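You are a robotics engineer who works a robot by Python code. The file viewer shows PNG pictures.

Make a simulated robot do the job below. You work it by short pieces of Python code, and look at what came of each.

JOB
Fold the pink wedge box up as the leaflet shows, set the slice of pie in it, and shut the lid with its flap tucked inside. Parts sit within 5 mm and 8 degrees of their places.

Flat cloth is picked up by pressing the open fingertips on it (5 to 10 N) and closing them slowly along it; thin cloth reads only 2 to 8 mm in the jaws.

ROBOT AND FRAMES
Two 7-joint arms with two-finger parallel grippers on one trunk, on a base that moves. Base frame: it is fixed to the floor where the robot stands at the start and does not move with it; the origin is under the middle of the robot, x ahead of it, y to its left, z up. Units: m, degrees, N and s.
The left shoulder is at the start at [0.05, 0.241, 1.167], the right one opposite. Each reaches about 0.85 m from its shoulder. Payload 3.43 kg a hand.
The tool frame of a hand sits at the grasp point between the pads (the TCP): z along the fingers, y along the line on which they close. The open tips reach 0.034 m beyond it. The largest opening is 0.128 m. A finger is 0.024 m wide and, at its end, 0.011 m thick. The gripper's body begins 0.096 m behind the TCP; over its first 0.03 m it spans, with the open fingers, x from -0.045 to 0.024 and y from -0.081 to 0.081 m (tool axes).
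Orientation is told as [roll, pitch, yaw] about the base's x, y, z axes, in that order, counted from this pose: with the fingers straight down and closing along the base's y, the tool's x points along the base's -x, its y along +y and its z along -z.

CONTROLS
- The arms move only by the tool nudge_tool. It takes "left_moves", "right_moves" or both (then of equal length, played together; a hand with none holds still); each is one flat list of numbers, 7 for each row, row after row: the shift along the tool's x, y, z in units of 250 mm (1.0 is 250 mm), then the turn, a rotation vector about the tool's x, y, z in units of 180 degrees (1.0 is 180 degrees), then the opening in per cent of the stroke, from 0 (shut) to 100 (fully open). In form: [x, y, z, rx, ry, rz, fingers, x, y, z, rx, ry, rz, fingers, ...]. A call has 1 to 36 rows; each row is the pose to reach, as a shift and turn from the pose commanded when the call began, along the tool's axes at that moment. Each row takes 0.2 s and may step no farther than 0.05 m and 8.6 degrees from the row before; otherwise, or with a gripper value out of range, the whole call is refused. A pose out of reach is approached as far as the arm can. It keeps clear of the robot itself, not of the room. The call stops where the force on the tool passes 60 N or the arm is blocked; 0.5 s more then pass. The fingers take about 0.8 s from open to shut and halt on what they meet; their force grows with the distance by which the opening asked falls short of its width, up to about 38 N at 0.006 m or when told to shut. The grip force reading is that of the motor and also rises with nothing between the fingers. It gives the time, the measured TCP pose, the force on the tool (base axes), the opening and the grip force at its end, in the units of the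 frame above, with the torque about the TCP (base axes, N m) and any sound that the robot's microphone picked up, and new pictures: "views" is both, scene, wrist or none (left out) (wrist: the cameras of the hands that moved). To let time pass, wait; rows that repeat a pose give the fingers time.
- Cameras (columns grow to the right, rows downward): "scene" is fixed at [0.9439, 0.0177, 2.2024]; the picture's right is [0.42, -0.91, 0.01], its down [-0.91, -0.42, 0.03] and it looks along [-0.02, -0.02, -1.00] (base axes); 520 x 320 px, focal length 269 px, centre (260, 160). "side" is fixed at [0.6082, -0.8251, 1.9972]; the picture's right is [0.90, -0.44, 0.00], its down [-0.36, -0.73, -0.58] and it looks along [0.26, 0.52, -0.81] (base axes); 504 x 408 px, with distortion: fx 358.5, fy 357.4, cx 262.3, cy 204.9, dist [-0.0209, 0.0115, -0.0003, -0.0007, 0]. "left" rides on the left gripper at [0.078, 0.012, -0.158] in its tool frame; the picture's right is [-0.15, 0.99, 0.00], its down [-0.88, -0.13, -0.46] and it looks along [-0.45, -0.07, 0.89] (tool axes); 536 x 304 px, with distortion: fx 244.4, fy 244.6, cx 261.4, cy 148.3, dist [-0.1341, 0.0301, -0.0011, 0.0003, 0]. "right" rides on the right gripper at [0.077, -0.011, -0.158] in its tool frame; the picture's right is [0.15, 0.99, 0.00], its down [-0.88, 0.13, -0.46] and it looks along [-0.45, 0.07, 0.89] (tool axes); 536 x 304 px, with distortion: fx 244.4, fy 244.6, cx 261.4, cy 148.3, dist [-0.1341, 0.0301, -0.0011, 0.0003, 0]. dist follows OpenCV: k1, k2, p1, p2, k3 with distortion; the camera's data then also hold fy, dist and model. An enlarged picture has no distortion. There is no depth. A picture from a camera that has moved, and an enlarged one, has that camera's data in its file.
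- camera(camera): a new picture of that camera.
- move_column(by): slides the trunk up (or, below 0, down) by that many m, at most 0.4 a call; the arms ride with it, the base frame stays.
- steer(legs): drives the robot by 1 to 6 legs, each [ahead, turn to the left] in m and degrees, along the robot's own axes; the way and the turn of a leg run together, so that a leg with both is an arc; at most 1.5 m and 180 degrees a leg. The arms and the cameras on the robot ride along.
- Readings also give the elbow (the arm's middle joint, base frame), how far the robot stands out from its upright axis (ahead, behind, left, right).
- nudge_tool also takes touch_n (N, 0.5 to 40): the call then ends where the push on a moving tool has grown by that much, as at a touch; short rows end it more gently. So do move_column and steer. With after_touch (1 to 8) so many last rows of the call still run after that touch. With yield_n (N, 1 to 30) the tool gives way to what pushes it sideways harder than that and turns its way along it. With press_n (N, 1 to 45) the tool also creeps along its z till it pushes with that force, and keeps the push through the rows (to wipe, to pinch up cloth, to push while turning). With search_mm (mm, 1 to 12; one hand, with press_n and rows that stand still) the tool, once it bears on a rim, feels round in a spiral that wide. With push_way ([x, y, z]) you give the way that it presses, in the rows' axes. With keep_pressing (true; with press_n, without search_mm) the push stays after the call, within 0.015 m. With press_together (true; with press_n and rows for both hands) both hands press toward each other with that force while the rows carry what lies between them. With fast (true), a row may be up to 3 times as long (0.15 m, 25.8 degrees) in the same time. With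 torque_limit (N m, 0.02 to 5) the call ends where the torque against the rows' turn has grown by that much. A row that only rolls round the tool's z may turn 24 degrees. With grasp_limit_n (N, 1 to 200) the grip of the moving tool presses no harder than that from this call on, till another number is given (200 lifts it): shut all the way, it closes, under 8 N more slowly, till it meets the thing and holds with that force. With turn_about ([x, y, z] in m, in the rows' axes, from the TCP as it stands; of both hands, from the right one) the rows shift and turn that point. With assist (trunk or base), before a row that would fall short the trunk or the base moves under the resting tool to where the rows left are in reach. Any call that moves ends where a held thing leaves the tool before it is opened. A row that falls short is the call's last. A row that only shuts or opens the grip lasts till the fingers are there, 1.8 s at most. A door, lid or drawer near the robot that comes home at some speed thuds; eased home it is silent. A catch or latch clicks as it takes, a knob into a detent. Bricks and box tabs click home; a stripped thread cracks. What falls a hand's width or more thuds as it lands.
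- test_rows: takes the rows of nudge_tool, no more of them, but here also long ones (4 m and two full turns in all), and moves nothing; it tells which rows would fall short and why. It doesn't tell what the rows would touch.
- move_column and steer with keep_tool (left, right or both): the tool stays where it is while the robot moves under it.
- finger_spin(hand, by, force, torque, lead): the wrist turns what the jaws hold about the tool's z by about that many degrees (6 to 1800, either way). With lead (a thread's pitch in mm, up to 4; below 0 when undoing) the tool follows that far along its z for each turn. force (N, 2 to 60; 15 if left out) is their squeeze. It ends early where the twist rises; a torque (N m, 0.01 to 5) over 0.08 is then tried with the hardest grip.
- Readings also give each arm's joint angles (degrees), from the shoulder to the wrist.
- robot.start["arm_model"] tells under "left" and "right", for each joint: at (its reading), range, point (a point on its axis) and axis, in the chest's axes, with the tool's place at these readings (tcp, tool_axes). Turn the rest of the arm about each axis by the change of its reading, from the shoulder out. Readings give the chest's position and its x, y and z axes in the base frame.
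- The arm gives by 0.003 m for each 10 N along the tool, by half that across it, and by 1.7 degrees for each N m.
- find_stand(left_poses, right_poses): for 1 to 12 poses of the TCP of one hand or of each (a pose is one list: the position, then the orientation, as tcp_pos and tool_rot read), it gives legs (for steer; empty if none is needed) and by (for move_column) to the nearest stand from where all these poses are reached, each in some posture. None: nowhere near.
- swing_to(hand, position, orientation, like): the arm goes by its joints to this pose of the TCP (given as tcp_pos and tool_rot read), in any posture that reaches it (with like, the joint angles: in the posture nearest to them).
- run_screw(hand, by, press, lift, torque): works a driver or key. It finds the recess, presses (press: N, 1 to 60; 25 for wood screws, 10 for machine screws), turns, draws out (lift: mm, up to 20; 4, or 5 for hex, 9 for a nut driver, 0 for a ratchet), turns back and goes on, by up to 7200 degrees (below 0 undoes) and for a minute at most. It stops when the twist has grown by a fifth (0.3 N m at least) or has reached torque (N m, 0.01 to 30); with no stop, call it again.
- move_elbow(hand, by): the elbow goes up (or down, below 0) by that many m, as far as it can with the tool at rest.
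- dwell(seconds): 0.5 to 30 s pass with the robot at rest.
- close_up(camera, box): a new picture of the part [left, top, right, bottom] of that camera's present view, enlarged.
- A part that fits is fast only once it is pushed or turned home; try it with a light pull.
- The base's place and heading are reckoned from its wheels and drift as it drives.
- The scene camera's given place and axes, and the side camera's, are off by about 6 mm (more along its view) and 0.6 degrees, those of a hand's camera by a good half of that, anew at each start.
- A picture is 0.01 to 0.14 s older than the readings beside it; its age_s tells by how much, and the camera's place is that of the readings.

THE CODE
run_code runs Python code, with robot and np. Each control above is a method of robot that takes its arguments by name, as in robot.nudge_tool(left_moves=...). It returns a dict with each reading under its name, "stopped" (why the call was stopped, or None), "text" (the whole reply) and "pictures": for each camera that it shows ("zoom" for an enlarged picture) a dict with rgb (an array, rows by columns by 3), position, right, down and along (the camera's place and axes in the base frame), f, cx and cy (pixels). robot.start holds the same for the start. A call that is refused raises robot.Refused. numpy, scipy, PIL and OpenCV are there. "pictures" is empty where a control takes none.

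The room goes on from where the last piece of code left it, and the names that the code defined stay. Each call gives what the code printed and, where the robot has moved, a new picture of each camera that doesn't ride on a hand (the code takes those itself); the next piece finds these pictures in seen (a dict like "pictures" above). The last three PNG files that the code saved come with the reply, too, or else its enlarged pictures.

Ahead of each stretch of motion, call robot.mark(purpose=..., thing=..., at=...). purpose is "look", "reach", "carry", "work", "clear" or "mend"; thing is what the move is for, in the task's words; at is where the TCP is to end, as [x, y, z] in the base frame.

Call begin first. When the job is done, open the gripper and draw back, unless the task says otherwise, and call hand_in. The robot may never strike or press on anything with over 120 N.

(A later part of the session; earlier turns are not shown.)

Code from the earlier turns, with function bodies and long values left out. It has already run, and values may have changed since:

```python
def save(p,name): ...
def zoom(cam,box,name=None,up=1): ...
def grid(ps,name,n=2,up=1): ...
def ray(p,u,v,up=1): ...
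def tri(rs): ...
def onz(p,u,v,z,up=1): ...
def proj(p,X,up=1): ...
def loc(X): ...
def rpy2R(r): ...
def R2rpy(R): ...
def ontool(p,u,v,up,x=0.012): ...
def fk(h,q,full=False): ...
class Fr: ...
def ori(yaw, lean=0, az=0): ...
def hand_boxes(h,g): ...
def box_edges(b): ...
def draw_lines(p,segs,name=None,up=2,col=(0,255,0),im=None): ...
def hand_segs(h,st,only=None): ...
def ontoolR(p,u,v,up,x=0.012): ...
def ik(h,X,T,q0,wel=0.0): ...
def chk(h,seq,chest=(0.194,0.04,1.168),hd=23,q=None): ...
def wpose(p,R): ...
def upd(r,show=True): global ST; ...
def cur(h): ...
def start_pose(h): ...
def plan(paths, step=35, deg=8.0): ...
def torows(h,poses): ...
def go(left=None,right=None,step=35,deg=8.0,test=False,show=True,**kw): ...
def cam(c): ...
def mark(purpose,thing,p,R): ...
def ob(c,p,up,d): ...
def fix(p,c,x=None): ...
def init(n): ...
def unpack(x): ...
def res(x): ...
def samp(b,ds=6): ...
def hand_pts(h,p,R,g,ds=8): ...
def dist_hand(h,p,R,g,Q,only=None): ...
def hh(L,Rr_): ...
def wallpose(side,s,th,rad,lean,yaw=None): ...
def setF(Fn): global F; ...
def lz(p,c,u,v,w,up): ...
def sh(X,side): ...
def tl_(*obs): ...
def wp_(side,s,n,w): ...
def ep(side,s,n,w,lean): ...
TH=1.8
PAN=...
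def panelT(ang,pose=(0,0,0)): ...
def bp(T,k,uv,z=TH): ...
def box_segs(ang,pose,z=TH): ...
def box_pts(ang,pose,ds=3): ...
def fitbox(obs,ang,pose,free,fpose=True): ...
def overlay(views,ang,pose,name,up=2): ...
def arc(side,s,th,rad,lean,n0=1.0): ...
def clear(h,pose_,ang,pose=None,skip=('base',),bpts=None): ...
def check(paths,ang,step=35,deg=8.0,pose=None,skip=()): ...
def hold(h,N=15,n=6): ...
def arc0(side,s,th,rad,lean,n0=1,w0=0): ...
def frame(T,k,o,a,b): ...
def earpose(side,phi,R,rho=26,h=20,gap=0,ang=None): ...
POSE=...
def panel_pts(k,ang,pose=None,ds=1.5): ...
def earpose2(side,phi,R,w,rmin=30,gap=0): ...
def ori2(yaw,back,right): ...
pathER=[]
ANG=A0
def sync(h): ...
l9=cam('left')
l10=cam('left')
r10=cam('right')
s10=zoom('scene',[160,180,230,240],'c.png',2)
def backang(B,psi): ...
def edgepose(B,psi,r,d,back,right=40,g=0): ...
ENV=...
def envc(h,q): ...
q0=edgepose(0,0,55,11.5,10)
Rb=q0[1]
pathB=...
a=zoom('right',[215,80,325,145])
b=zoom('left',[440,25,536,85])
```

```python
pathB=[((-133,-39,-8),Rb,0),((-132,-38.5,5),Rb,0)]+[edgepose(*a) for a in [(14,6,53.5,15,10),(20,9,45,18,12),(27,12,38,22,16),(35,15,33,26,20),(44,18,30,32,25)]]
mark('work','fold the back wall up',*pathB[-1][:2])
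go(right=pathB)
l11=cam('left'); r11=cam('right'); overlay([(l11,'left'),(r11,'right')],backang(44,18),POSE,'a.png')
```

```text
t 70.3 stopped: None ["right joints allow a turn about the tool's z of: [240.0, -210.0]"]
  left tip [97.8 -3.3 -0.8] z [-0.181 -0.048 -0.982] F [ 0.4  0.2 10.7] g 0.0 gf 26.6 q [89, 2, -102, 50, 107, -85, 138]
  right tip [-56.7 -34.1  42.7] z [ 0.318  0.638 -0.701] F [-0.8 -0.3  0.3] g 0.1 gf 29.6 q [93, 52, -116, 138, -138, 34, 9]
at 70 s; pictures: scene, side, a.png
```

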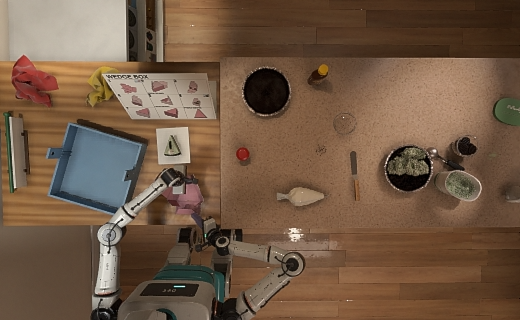

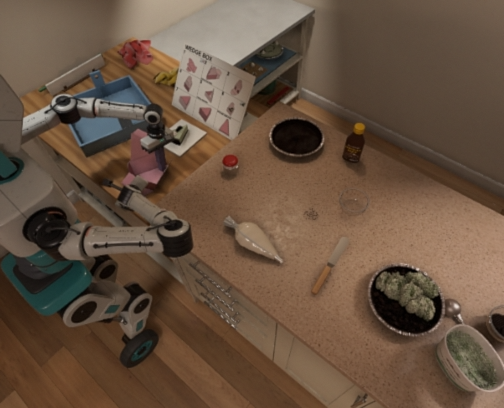

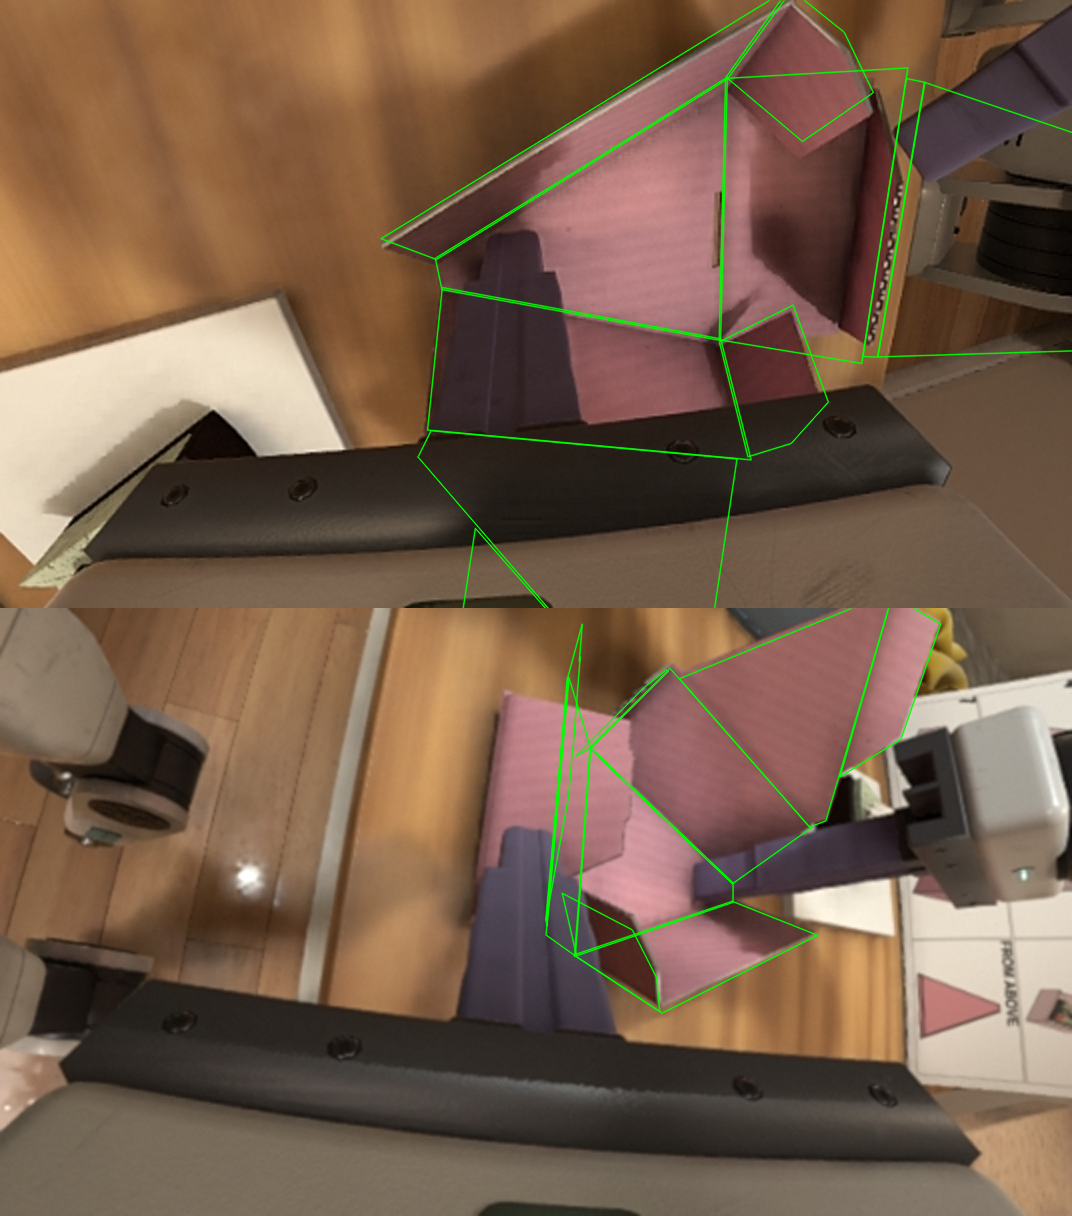

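```python
s11=zoom('scene',[165,185,215,230]); d11=zoom('side',[115,150,175,205]); zl=zoom('left',[380,25,480,185]); grid([s11],'a.png',1,2); grid([d11],'b.png',1,2); grid([r11,l11],'c.png',1,2)
A1,P1=fitbox([(r11,'right',2,'B',(-65,61.6),(506,691-608)),(r11,'right',2,'in',(-132.2,31),(630,720-608)),(r11,'right',2,'in',(-132.2,-31),(621,854-608)),(l11,'left',2,'in',(-132.2,31),(868,345)),(l11,'left',2,'in',(-132.2,-31),(897,184)),(l11,'left',2,'B',(-65,61.6),(836,331)),(l11,'left',2,'base',(0,62),(720,344)),(l11,'left',2,'base',(0,-62),(727,84)),(l11,'left',2,'R',(154.4,-64.7),(384,246)),(r11,'right',2,'R',(154.4,-64.7),(817,934-608)),(r11,'right',2,'L',(24.2,119.2),(669,665-608)),(r11,'right',2,'base',(130,7),(733,882-608)),(l11,'left',2,'eR',(-36.8,-79.3),(798,158)),(l11,'left',2,'eL',(-36.8,79.3),(793,310))],backang(13,100),POSE,['B','strip','in','R','L','eR','eL'])
print(clear('right',(*cur('right'),0),A1,P1))
```

```text
{'R': 62.1, 'L': 61.1, 'eL': 66.3, 'eR': 77.8, 'B': 10.0, 'strip': 115.3, 'in': -0.8} [1.9 0.3 0. ] res 1.8
[(1.2, 'tipp', 'in'), (15.0, 'tipm', 'strip'), (19.2, 'tipm', 'B')]
at 70 s; pictures: a.png, b.png, c.png
```

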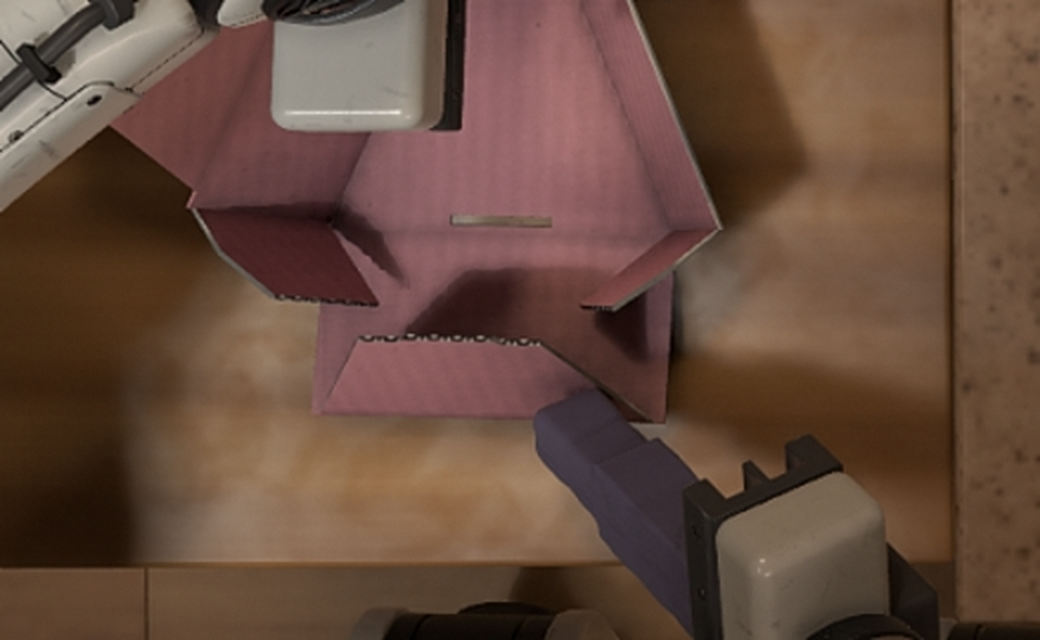

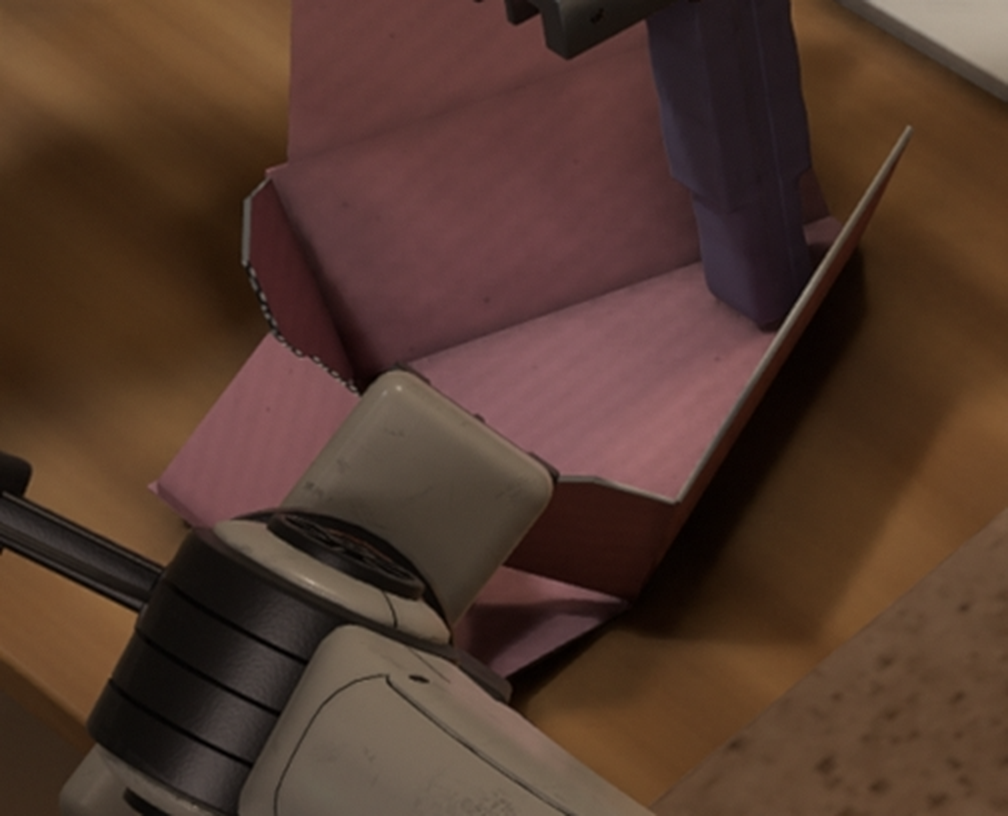

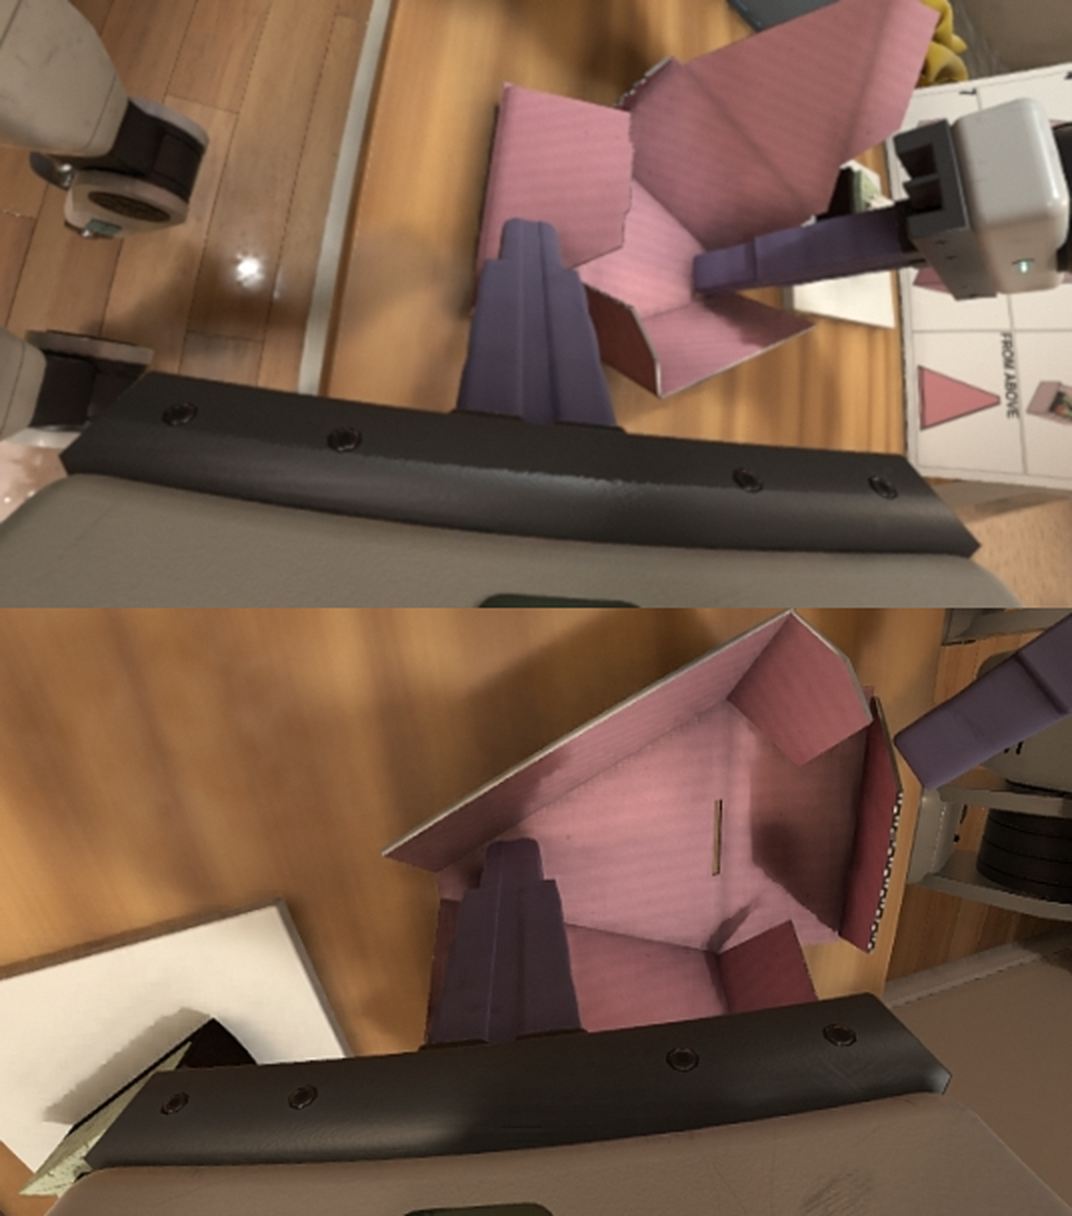

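```python
a=zoom('right',[235,30,285,62]); b=zoom('side',[140,192,154,203]); c=zoom('left',[405,150,450,180]); grid([a,c],'a.png',1,1.5); grid([b],'b.png',1,1.5)
ANG,POSE=A1,P1
p,R=cur('right'); C=p+R@np.array([-12,10,-2]); T=panelT(ANG,POSE); print(C,T['in'][0].T@(C-T['in'][1]),np.hypot(C[0]-POSE[0],C[2]-1))
def backang(B,psi,f=0.8): return {**ANG,'B':B,'strip':psi*f,'in':psi*(1-f)}
def pinpose(B,psi,r,v,back,g,right=40):
    T=panelT(backang(B,psi),POSE); X=bp(T,'in',(-71-r,v),0); N=-T['in'][0][:,2]; R=ori2(-90,back,right)
    cs=np.array([[-12,g/2,-2],[-12,g/2+10,-2]])@R.T; c=cs.mean(0); return (X-c+N*(c@N-(cs@N).min()),R,g)
print(pinpose(10,115,24,-43,25,0)[0],p)
spec=[(18,110,24,-38,26,6),(28,106,24,-32,28,14),(40,102,25,-26,30,22),(52,100,26,-20,30,30),(64,99,27,-15,30,36),(76,99,28,-11,30,41),(88,100,29,-9,28,44)]
pathB=[pinpose(*a) for a in spec]; Lnow=(*cur('left'),0)
for a,q in zip(spec,pathB): print(a,q[0].round(),clear('right',q,backang(*a[:2])),hh(Lnow,q),clear('left',Lnow,backang(*a[:2]),skip=('base','L','R','lid','flap'))[0])
go(right=pathB,test=True)
```

```text
[-45.0125 -44.6065  41.2166] [-98.5828 -44.9309  -1.587 ] 61.826782892451284
[-56.9719 -32.1986  43.155 ] [-56.6546 -34.099   42.6502]
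(18, 110, 24, -38, 26, 6) [-56. -27.  50.] [(0.7, 'tipp', 'in'), (11.8, 'tipm', 'strip'), (16.5, 'tipm', 'B')] (119.0, 'finp', 'body') (85.1, 'tipp', 'B')
(28, 106, 24, -32, 28, 14) [-52. -21.  56.] [(0.6, 'tipp', 'in'), (8.2, 'tipm', 'strip'), (12.0, 'tipm', 'B')] (109.6, 'finp', 'body') (82.0, 'body', 'in')
(40, 102, 25, -26, 30, 22) [-43. -15.  62.] [(0.3, 'tipp', 'in'), (4.3, 'tipm', 'strip'), (6.4, 'tipm', 'B')] (96.2, 'finp', 'body') (69.1, 'body', 'in')
(52, 100, 26, -20, 30, 30) [-32.  -9.  65.] [(0.3, 'tipp', 'in'), (3.3, 'tipm', 'B'), (3.4, 'tipm', 'strip')] (80.2, 'finp', 'body') (60.1, 'body', 'in')
(64, 99, 27, -15, 30, 36) [-20.  -4.  67.] [(0.5, 'tipp', 'in'), (7.9, 'tipm', 'B'), (8.3, 'tipm', 'strip')] (64.7, 'finp', 'body') (56.1, 'finp', 'in')
(76, 99, 28, -11, 30, 41) [-6. -0. 65.] [(0.5, 'tipp', 'in'), (9.8, 'tipm', 'B'), (13.4, 'tipm', 'strip')] (50.7, 'finp', 'body') (38.8, 'finp', 'in')
(88, 100, 29, -9, 28, 44) [ 8.  2. 60.] [(0.9, 'tipp', 'in'), (8.3, 'tipm', 'B'), (17.5, 'tipm', 'strip')] (38.0, 'finp', 'body') (23.0, 'finp', 'in')
7 rows: every row is in reach
at 70 s; pictures: scene, side, a.png, b.png
```

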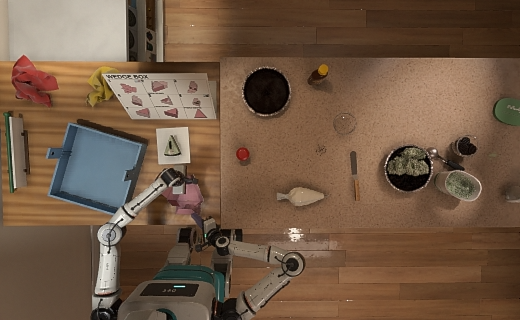

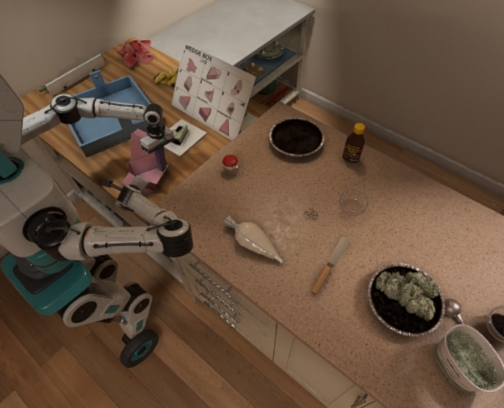

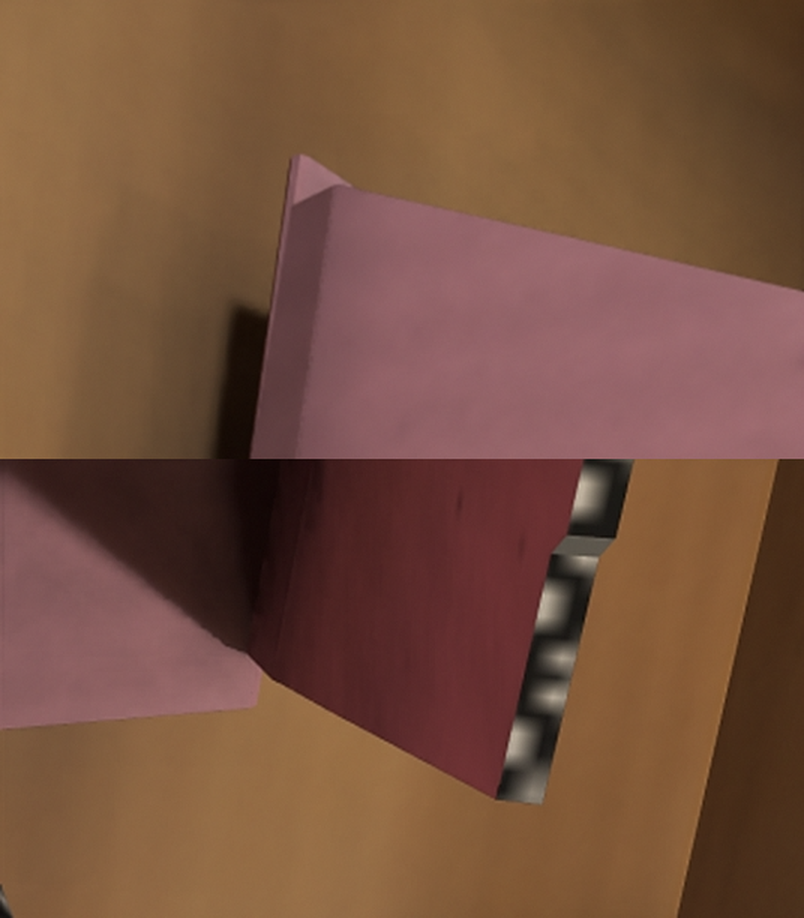

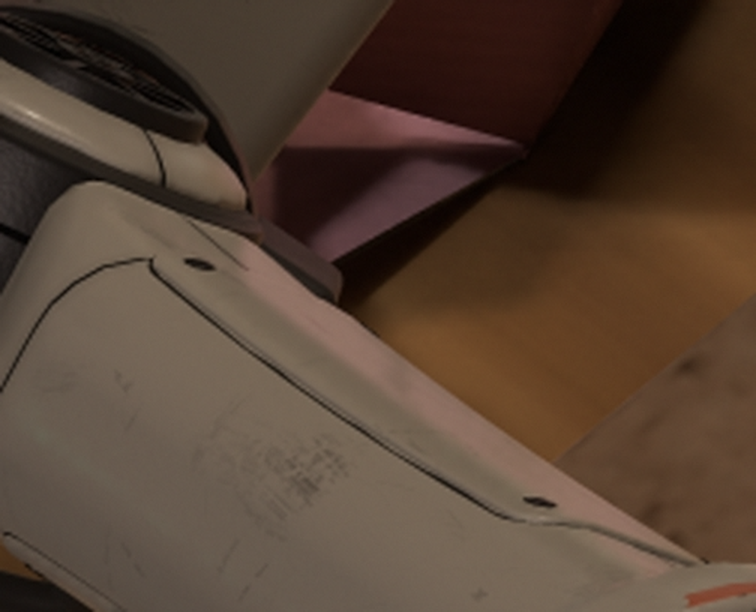

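```python
sync('right')
pth=[(q[0],q[1],q[2]+3) for q in pathB[:4]]
go(right=pth,step=7)
l11=cam('left'); r11=cam('right'); overlay([(l11,'left'),(r11,'right')],backang(52,100),POSE,'a.png'); grid([l11,r11],'b.png',1,2)
```

```text
t 72.4 stopped: None ["right joints allow a turn about the tool's z of: [230.0, -220.0]"]
  left tip [97.9 -3.5 -0.8] z [-0.18  -0.052 -0.982] F [ 0.5  0.6 11.3] g 0.0 gf 26.6 q [89, 2, -102, 50, 107, -85, 138]
  right tip [-31.9  -9.8  64.5] z [ 0.382  0.64  -0.667] F [-1.5  0.1  0.5] g 32.7 gf 0.1 q [92, 47, -110, 136, -141, 39, 12]
at 72 s; pictures: scene, side, a.png, b.png
```

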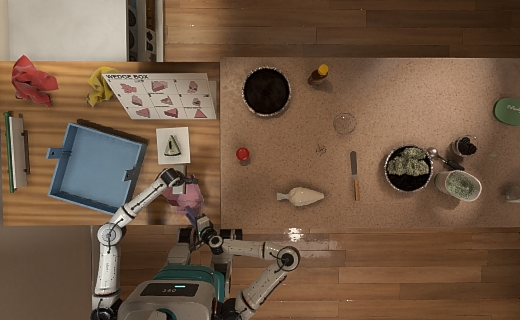

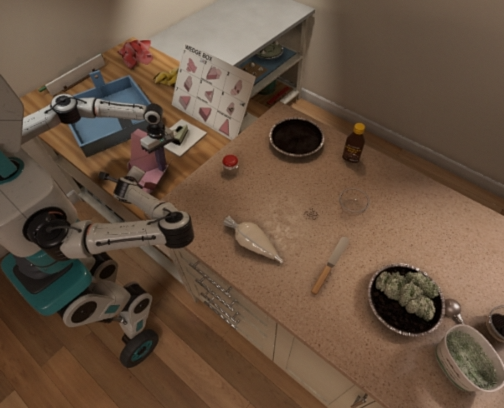

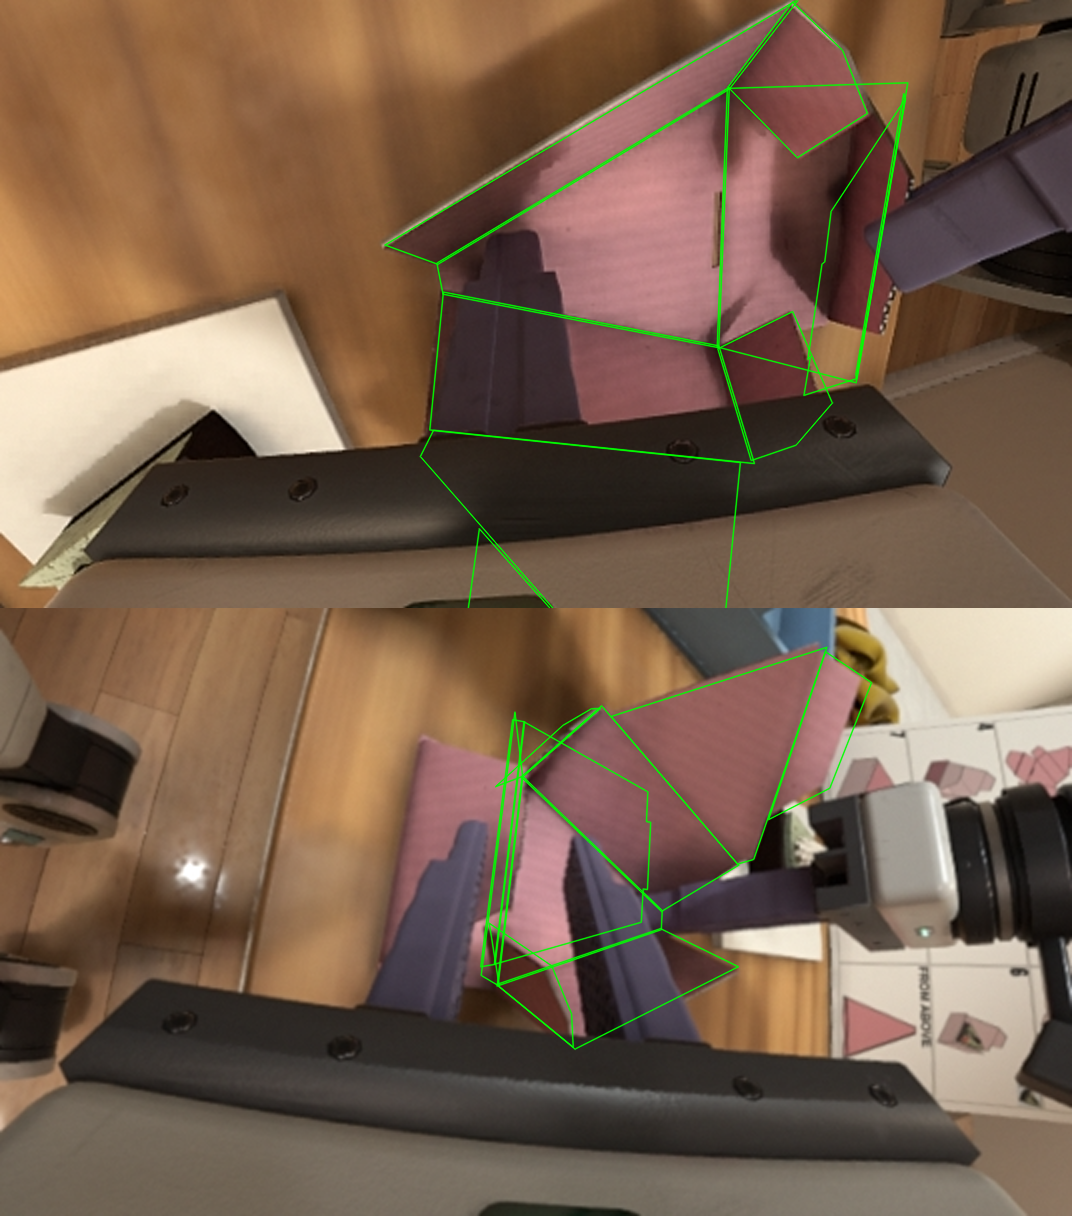

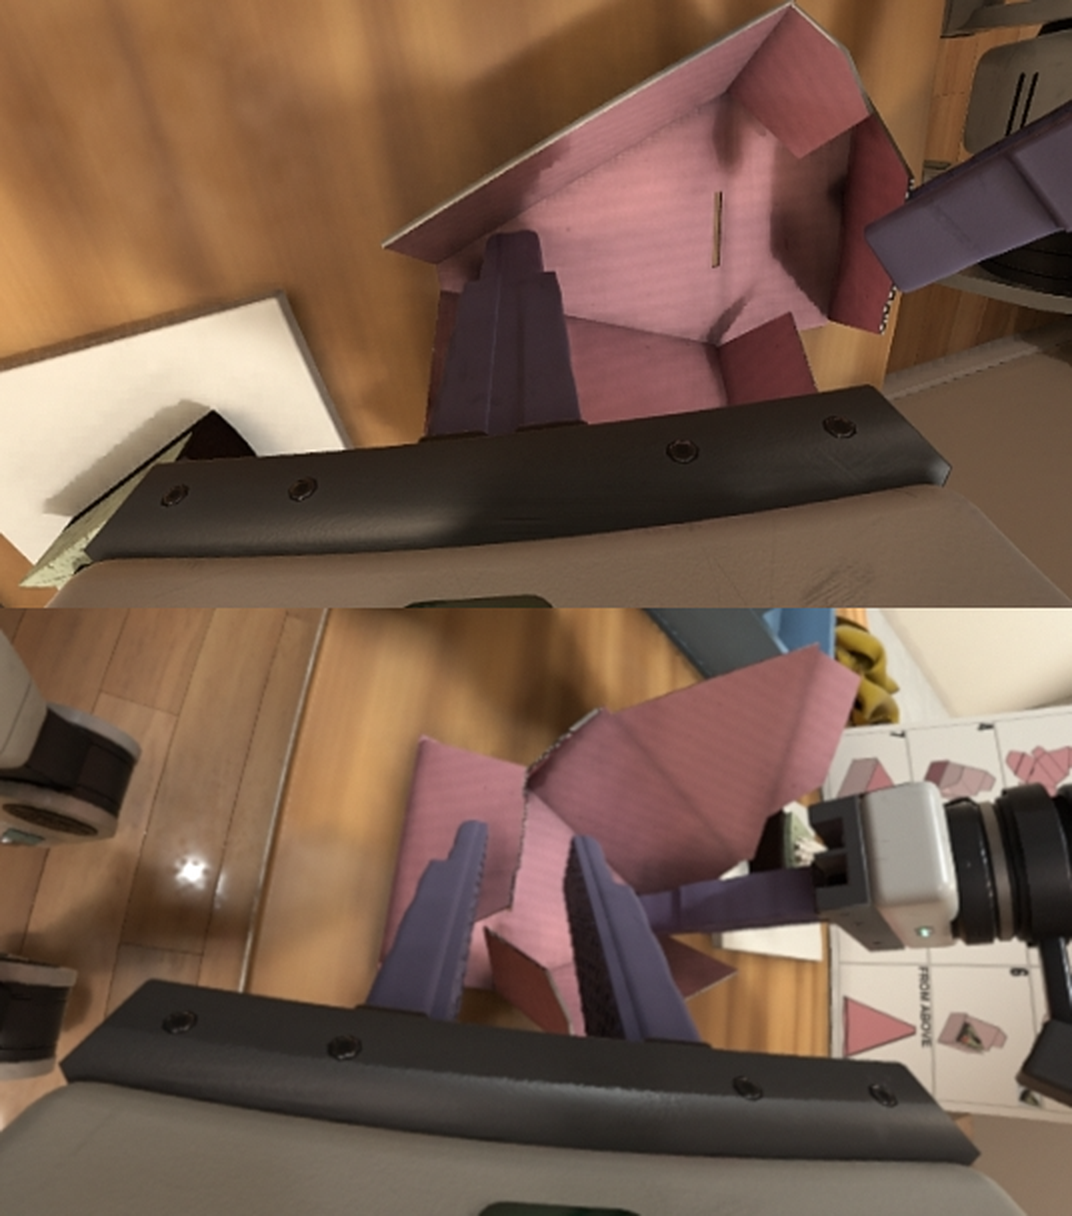

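```python
C1,C2=-64.2,-68.6
PAN['B']=('base',PAN['B'][1],[(0,-61.6),(0,61.6),(C1,61.6),(C1,-61.6)])
PAN['strip']=('B',((C1,-62),(C1,62)),[(C1,-57),(C1,57),(C2,57),(C2,-57)])
PAN['in']=('strip',((C2,-62),(C2,62)),[(C2,-57),(C2,57),(-132,31),(-132,16),(-134,16),(-134,-16),(-132,-16),(-132,-31)])
def backang(B,psi,f=0.5): return {**ANG,'B':B,'strip':psi*f,'in':psi*(1-f)}
A1,P1=fitbox([(r11,'right',2,'B',(-65,61.6),(422,735-608)),(r11,'right',2,'in',(-132,31),(528,769-608)),(r11,'right',2,'in',(-132,-31),(512,909-608)),(l11,'left',2,'in',(-132,31),(879,333)),(l11,'left',2,'in',(-132,-31),(908,178)),(l11,'left',2,'B',(-65,61.6),(825,325)),(l11,'left',2,'base',(0,62),(720,345)),(l11,'left',2,'base',(0,-62),(728,88)),(l11,'left',2,'R',(154.4,-64.7),(384,246)),(r11,'right',2,'R',(154.4,-64.7),(738,969-608)),(r11,'right',2,'L',(24.2,119.2),(599,709-608)),(l11,'left',2,'eR',(-36.8,-79.3),(800,158)),(l11,'left',2,'eL',(-36.8,79.3),(793,312))],backang(1,112),POSE,['B','in','R','L','eR','eL'])
ANG,POSE=A1,P1
def flapgrip(B,back,r=40,v=-4,g=0,short=0):
    psi=90-back-B; T=panelT(backang(B,psi),POSE); X=bp(T,'in',(C2-r+short,v),TH/2); return (X,ori2(-90,back,40),g)
q0=flapgrip(0,12,g=20); print(q0[0],clear('right',q0,backang(0,78)))
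pathB=[flapgrip(B,b,short=s) for B,b,s in [(10,12,0),(20,12,0),(30,12,0),(40,12,0.5),(50,12,1),(60,11,1),(70,9,1),(80,6,1),(90,2,1),(99,-2,1)]]
for q in pathB: print(q[0].round(),hh(Lnow,q),envc('right',q)[0])
go(right=[q0]+pathB,test=True)
```

```text
{'R': 61.9, 'L': 65.5, 'eL': 57.9, 'eR': 77.1, 'B': 2.5, 'strip': 56.0, 'in': 60.9} [2.1 0.  0.2] res 3.6
[-73.8448  -4.3053  42.7949] [(9.9, 'tipp', 'in'), (33.8, 'tipp', 'strip'), (36.4, 'tipp', 'B')]
[-73.  -4.  54.] (94.9, 'body', 'body') ((67.3, 'blk'), 'counter')
[-69.  -4.  65.] (94.2, 'body', 'body') ((76.5, 'blk'), 'counter')
[-64.  -4.  76.] (91.9, 'body', 'body') ((85.5, 'blk'), 'counter')
[-58.  -4.  85.] (87.6, 'body', 'body') ((93.5, 'blk'), 'counter')
[-49.  -4.  92.] (82.1, 'body', 'body') ((100.4, 'blk'), 'counter')
[-39.  -4.  99.] (73.5, 'body', 'body') ((107.2, 'blk'), 'counter')
[-27.  -4. 104.] (63.3, 'body', 'body') ((113.1, 'blk'), 'counter')
[-14.  -4. 107.] (52.8, 'finp', 'body') ((117.8, 'blk'), 'counter')
[  1.  -4. 108.] (34.3, 'body', 'cam') ((120.7, 'blk'), 'counter')
[ 14.  -4. 108.] (14.6, 'body', 'cam') ((120.0, 'blk'), 'counter')
13 rows: every row is in reach
at 72 s; pictures: scene, side
```

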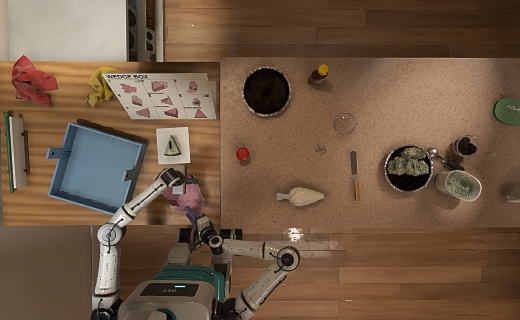

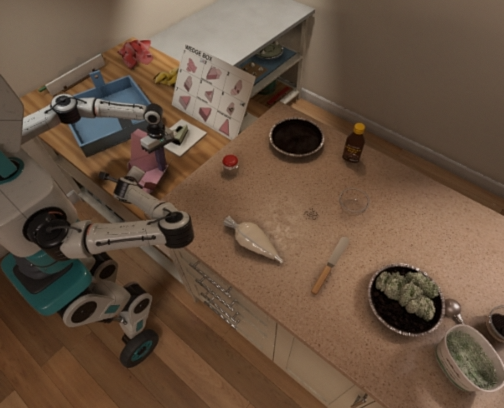

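```python
mark('mend','back flap',*q0[:2])
go(right=[((-52,-7,54),ori2(-90,21,40),30),(q0[0],q0[1],24)])
r12=cam('right'); l12=cam('left'); overlay([(l12,'left'),(r12,'right')],backang(0,78),POSE,'a.png')
```

```text
t 73.6 stopped: None ["right joints allow a turn about the tool's z of: [180.0, -240.0]"]
  left tip [97.8 -3.6 -0.8] z [-0.18  -0.052 -0.982] F [-0.3  1.  11.4] g 0.0 gf 27.0 q [89, 2, -102, 50, 107, -85, 138]
  right tip [-73.9  -4.   41.6] z [ 0.152  0.641 -0.752] F [-1.5  0.4  0.3] g 24.0 gf 0.6 q [98, 44, -116, 132, -115, 31, 5]
at 74 s; pictures: scene, side, a.png
```

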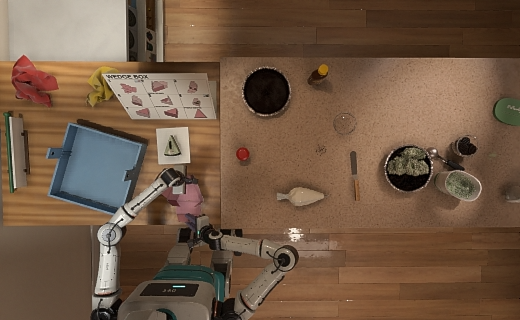

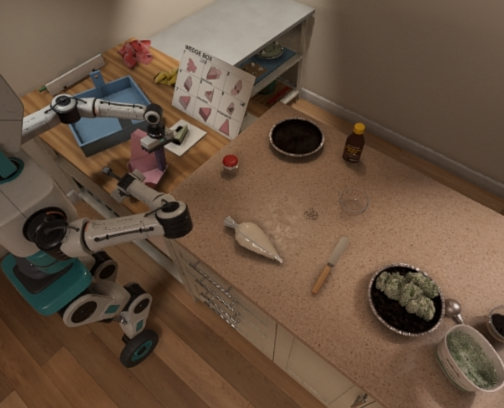

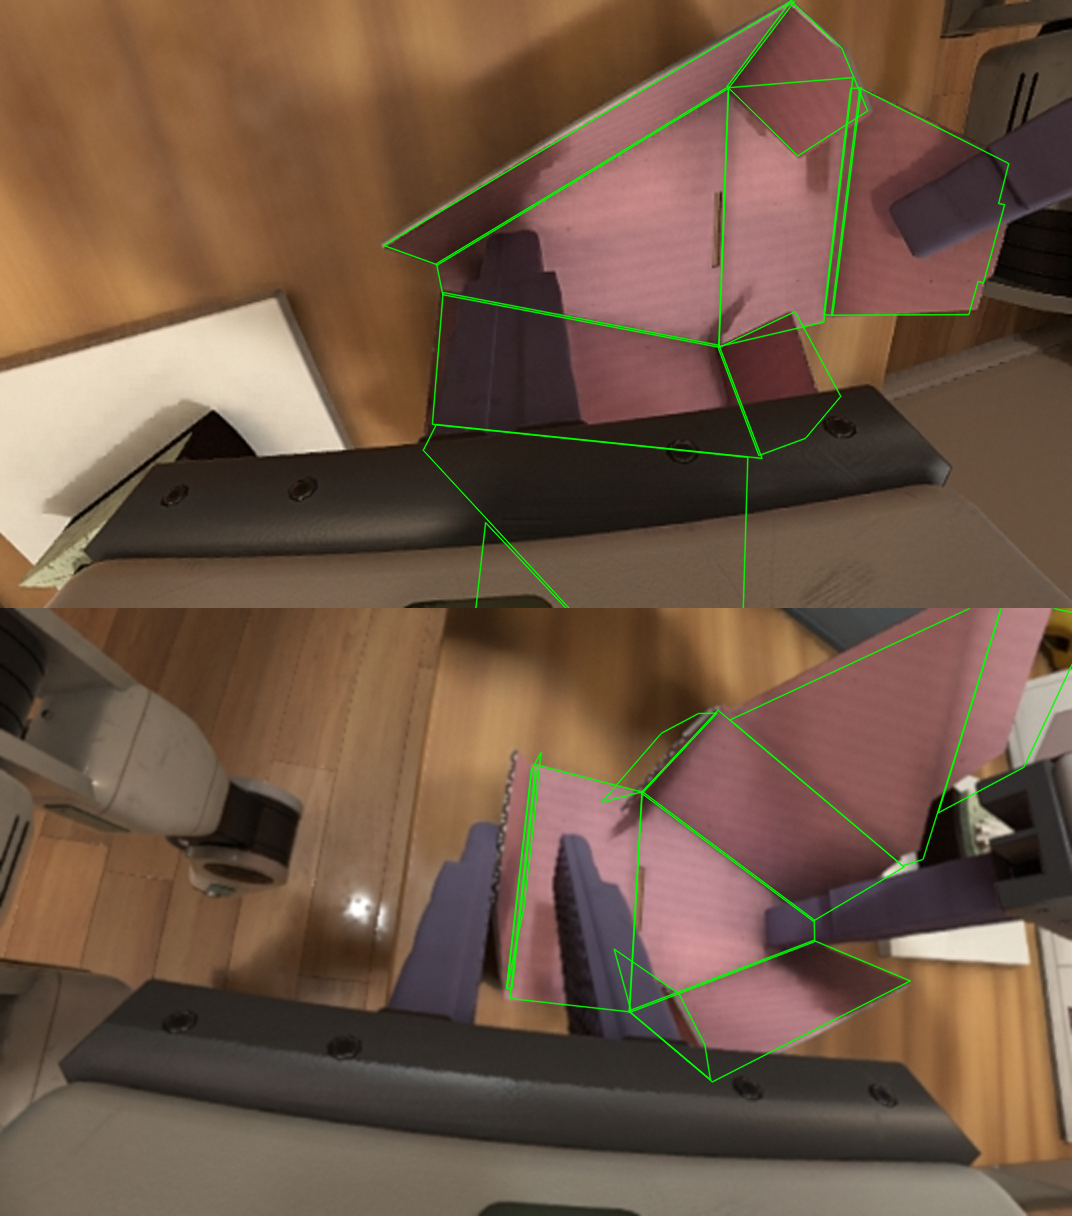

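```python
ANG.update(L=59,eL=70)
mark('work','fold the back wall up',*pathB[-1][:2])
go(right=[(q0[0],q0[1],0)],grasp_limit_n=8)
go(right=pathB[:6])
r12=cam('right'); l12=cam('left'); overlay([(l12,'left'),(r12,'right')],backang(60,19),POSE,'a.png'); zoom('scene',[165,175,220,225],'b.png',2);
```

```text
t 75.8 stopped: None ["right joints allow a turn about the tool's z of: [180.0, -240.0]"]
  left tip [97.8 -3.6 -0.8] z [-0.18  -0.052 -0.982] F [-0.5  0.2 10.5] g 0.0 gf 27.0 q [89, 2, -102, 50, 107, -85, 138]
  right tip [-74.2  -3.9  41.2] z [ 0.152  0.641 -0.752] F [-0.4  0.1  0.2] g 1.9 gf 9.7 q [98, 44, -116, 132, -116, 31, 5]
t 77.5 stopped: None ["right joints allow a turn about the tool's z of: [260.0, -160.0]"]
  left tip [98.1 -3.5 -0.8] z [-0.179 -0.046 -0.983] F [ 0.1  1.4 12.4] g 0.0 gf 26.2 q [89, 2, -102, 50, 106, -85, 138]
  right tip [-39.4  -4.2  96.8] z [ 0.137  0.641 -0.755] F [-2.9 -1.7  0.6] g 2.0 gf 10.1 q [107, 43, -113, 126, -89, 33, -13]
at 77 s; pictures: scene, side, a.png, b.png
```

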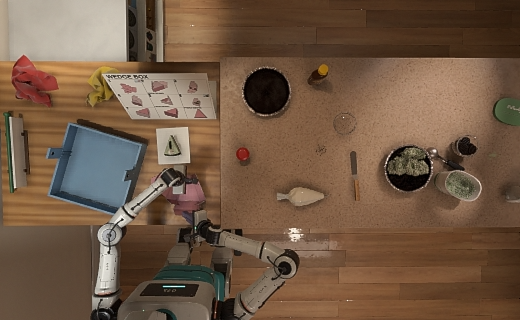

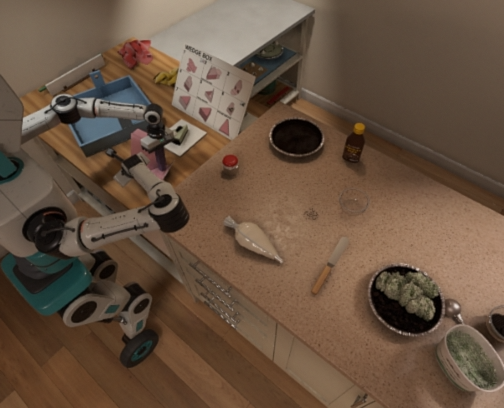

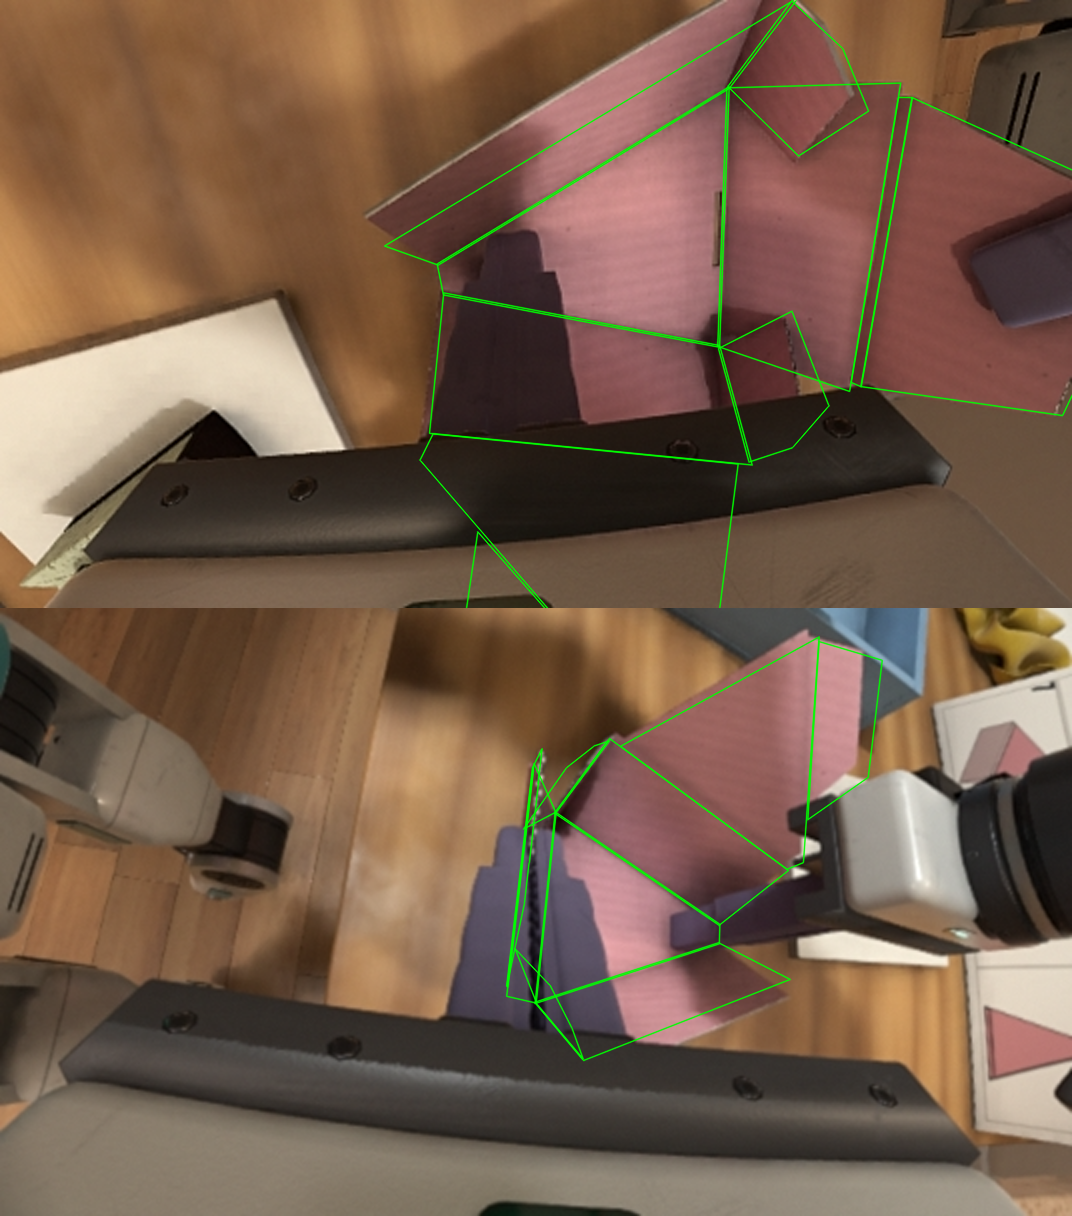

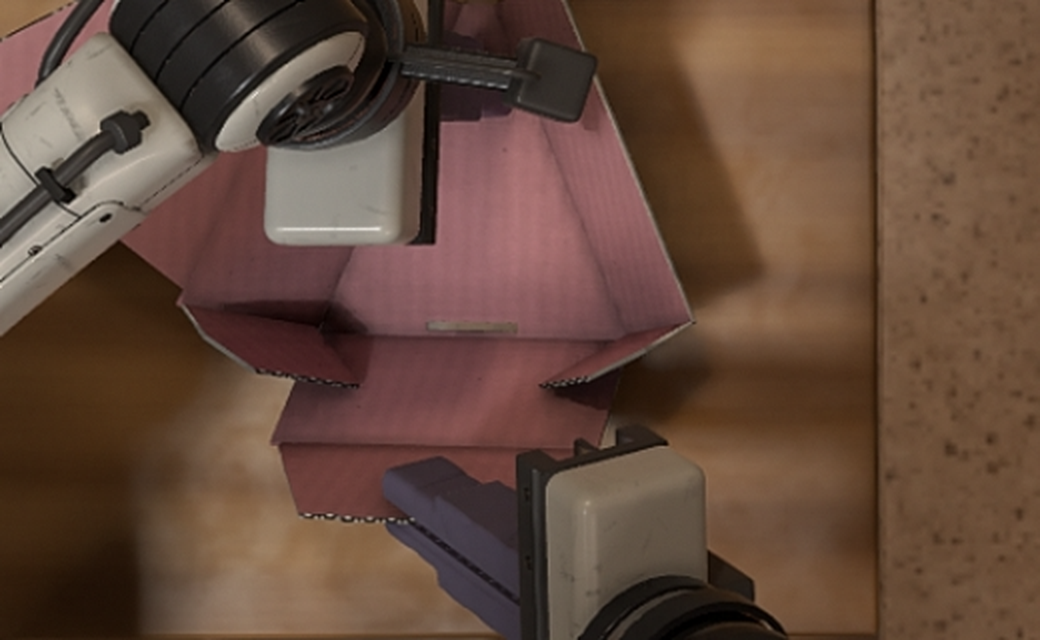

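```python
pth=[flapgrip(B,b,short=s) for B,b,s in [(70,9,0.5),(80,6,0.5),(90,2,0.5),(97,-2,0.5),(102,-5,0.5)]]
for q in pth: print(hh(Lnow,q))
go(right=pth,touch_n=10)
l12=cam('left'); s12=zoom('scene',[165,175,220,225])
q=flapgrip(90,0,short=0)
go(right=[q],step=10)
r13=cam('right'); l13=cam('left'); grid([l12],'a.png',1,2); overlay([(l13,'left'),(r13,'right')],{**backang(90,0),'R':47,'L':52,'eR':108,'eL':108},POSE,'b.png'); zoom('side',[115,135,185,200],'c.png',2);
```

```text
(63.5, 'body', 'body')
(52.9, 'finp', 'body')
(34.4, 'body', 'cam')
(17.0, 'body', 'cam')
(4.3, 'body', 'cam')
t 80.6 stopped: None ["right joints allow a turn about the tool's z of: [250.0, -140.0]"]
  left tip [98.5 -2.3 -0.8] z [-0.179 -0.049 -0.983] F [ 0.7  0.9 12.3] g 0.0 gf 26.7 q [89, 2, -102, 50, 106, -85, 138]
  right tip [ 20.2  -3.3 105.3] z [-0.077  0.639 -0.765] F [-1.7 -0.  -1.3] g 2.0 gf 9.4 q [98, 37, -103, 99, -56, 51, -39]
t 81.7 stopped: None ["right joints allow a turn about the tool's z of: [260.0, -140.0]"]
  left tip [98.6 -2.3 -0.7] z [-0.177 -0.05  -0.983] F [ 1.6 -1.3 11.6] g 0.0 gf 26.9 q [89, 2, -102, 50, 106, -85, 138]
  right tip [  2.8  -3.5 106.3] z [-0.009  0.637 -0.77 ] F [-1.2 -0.  -2.1] g 2.0 gf 9.6 q [101, 39, -106, 108, -62, 44, -34]
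at 82 s; pictures: scene, side, a.png, b.png, c.png
```

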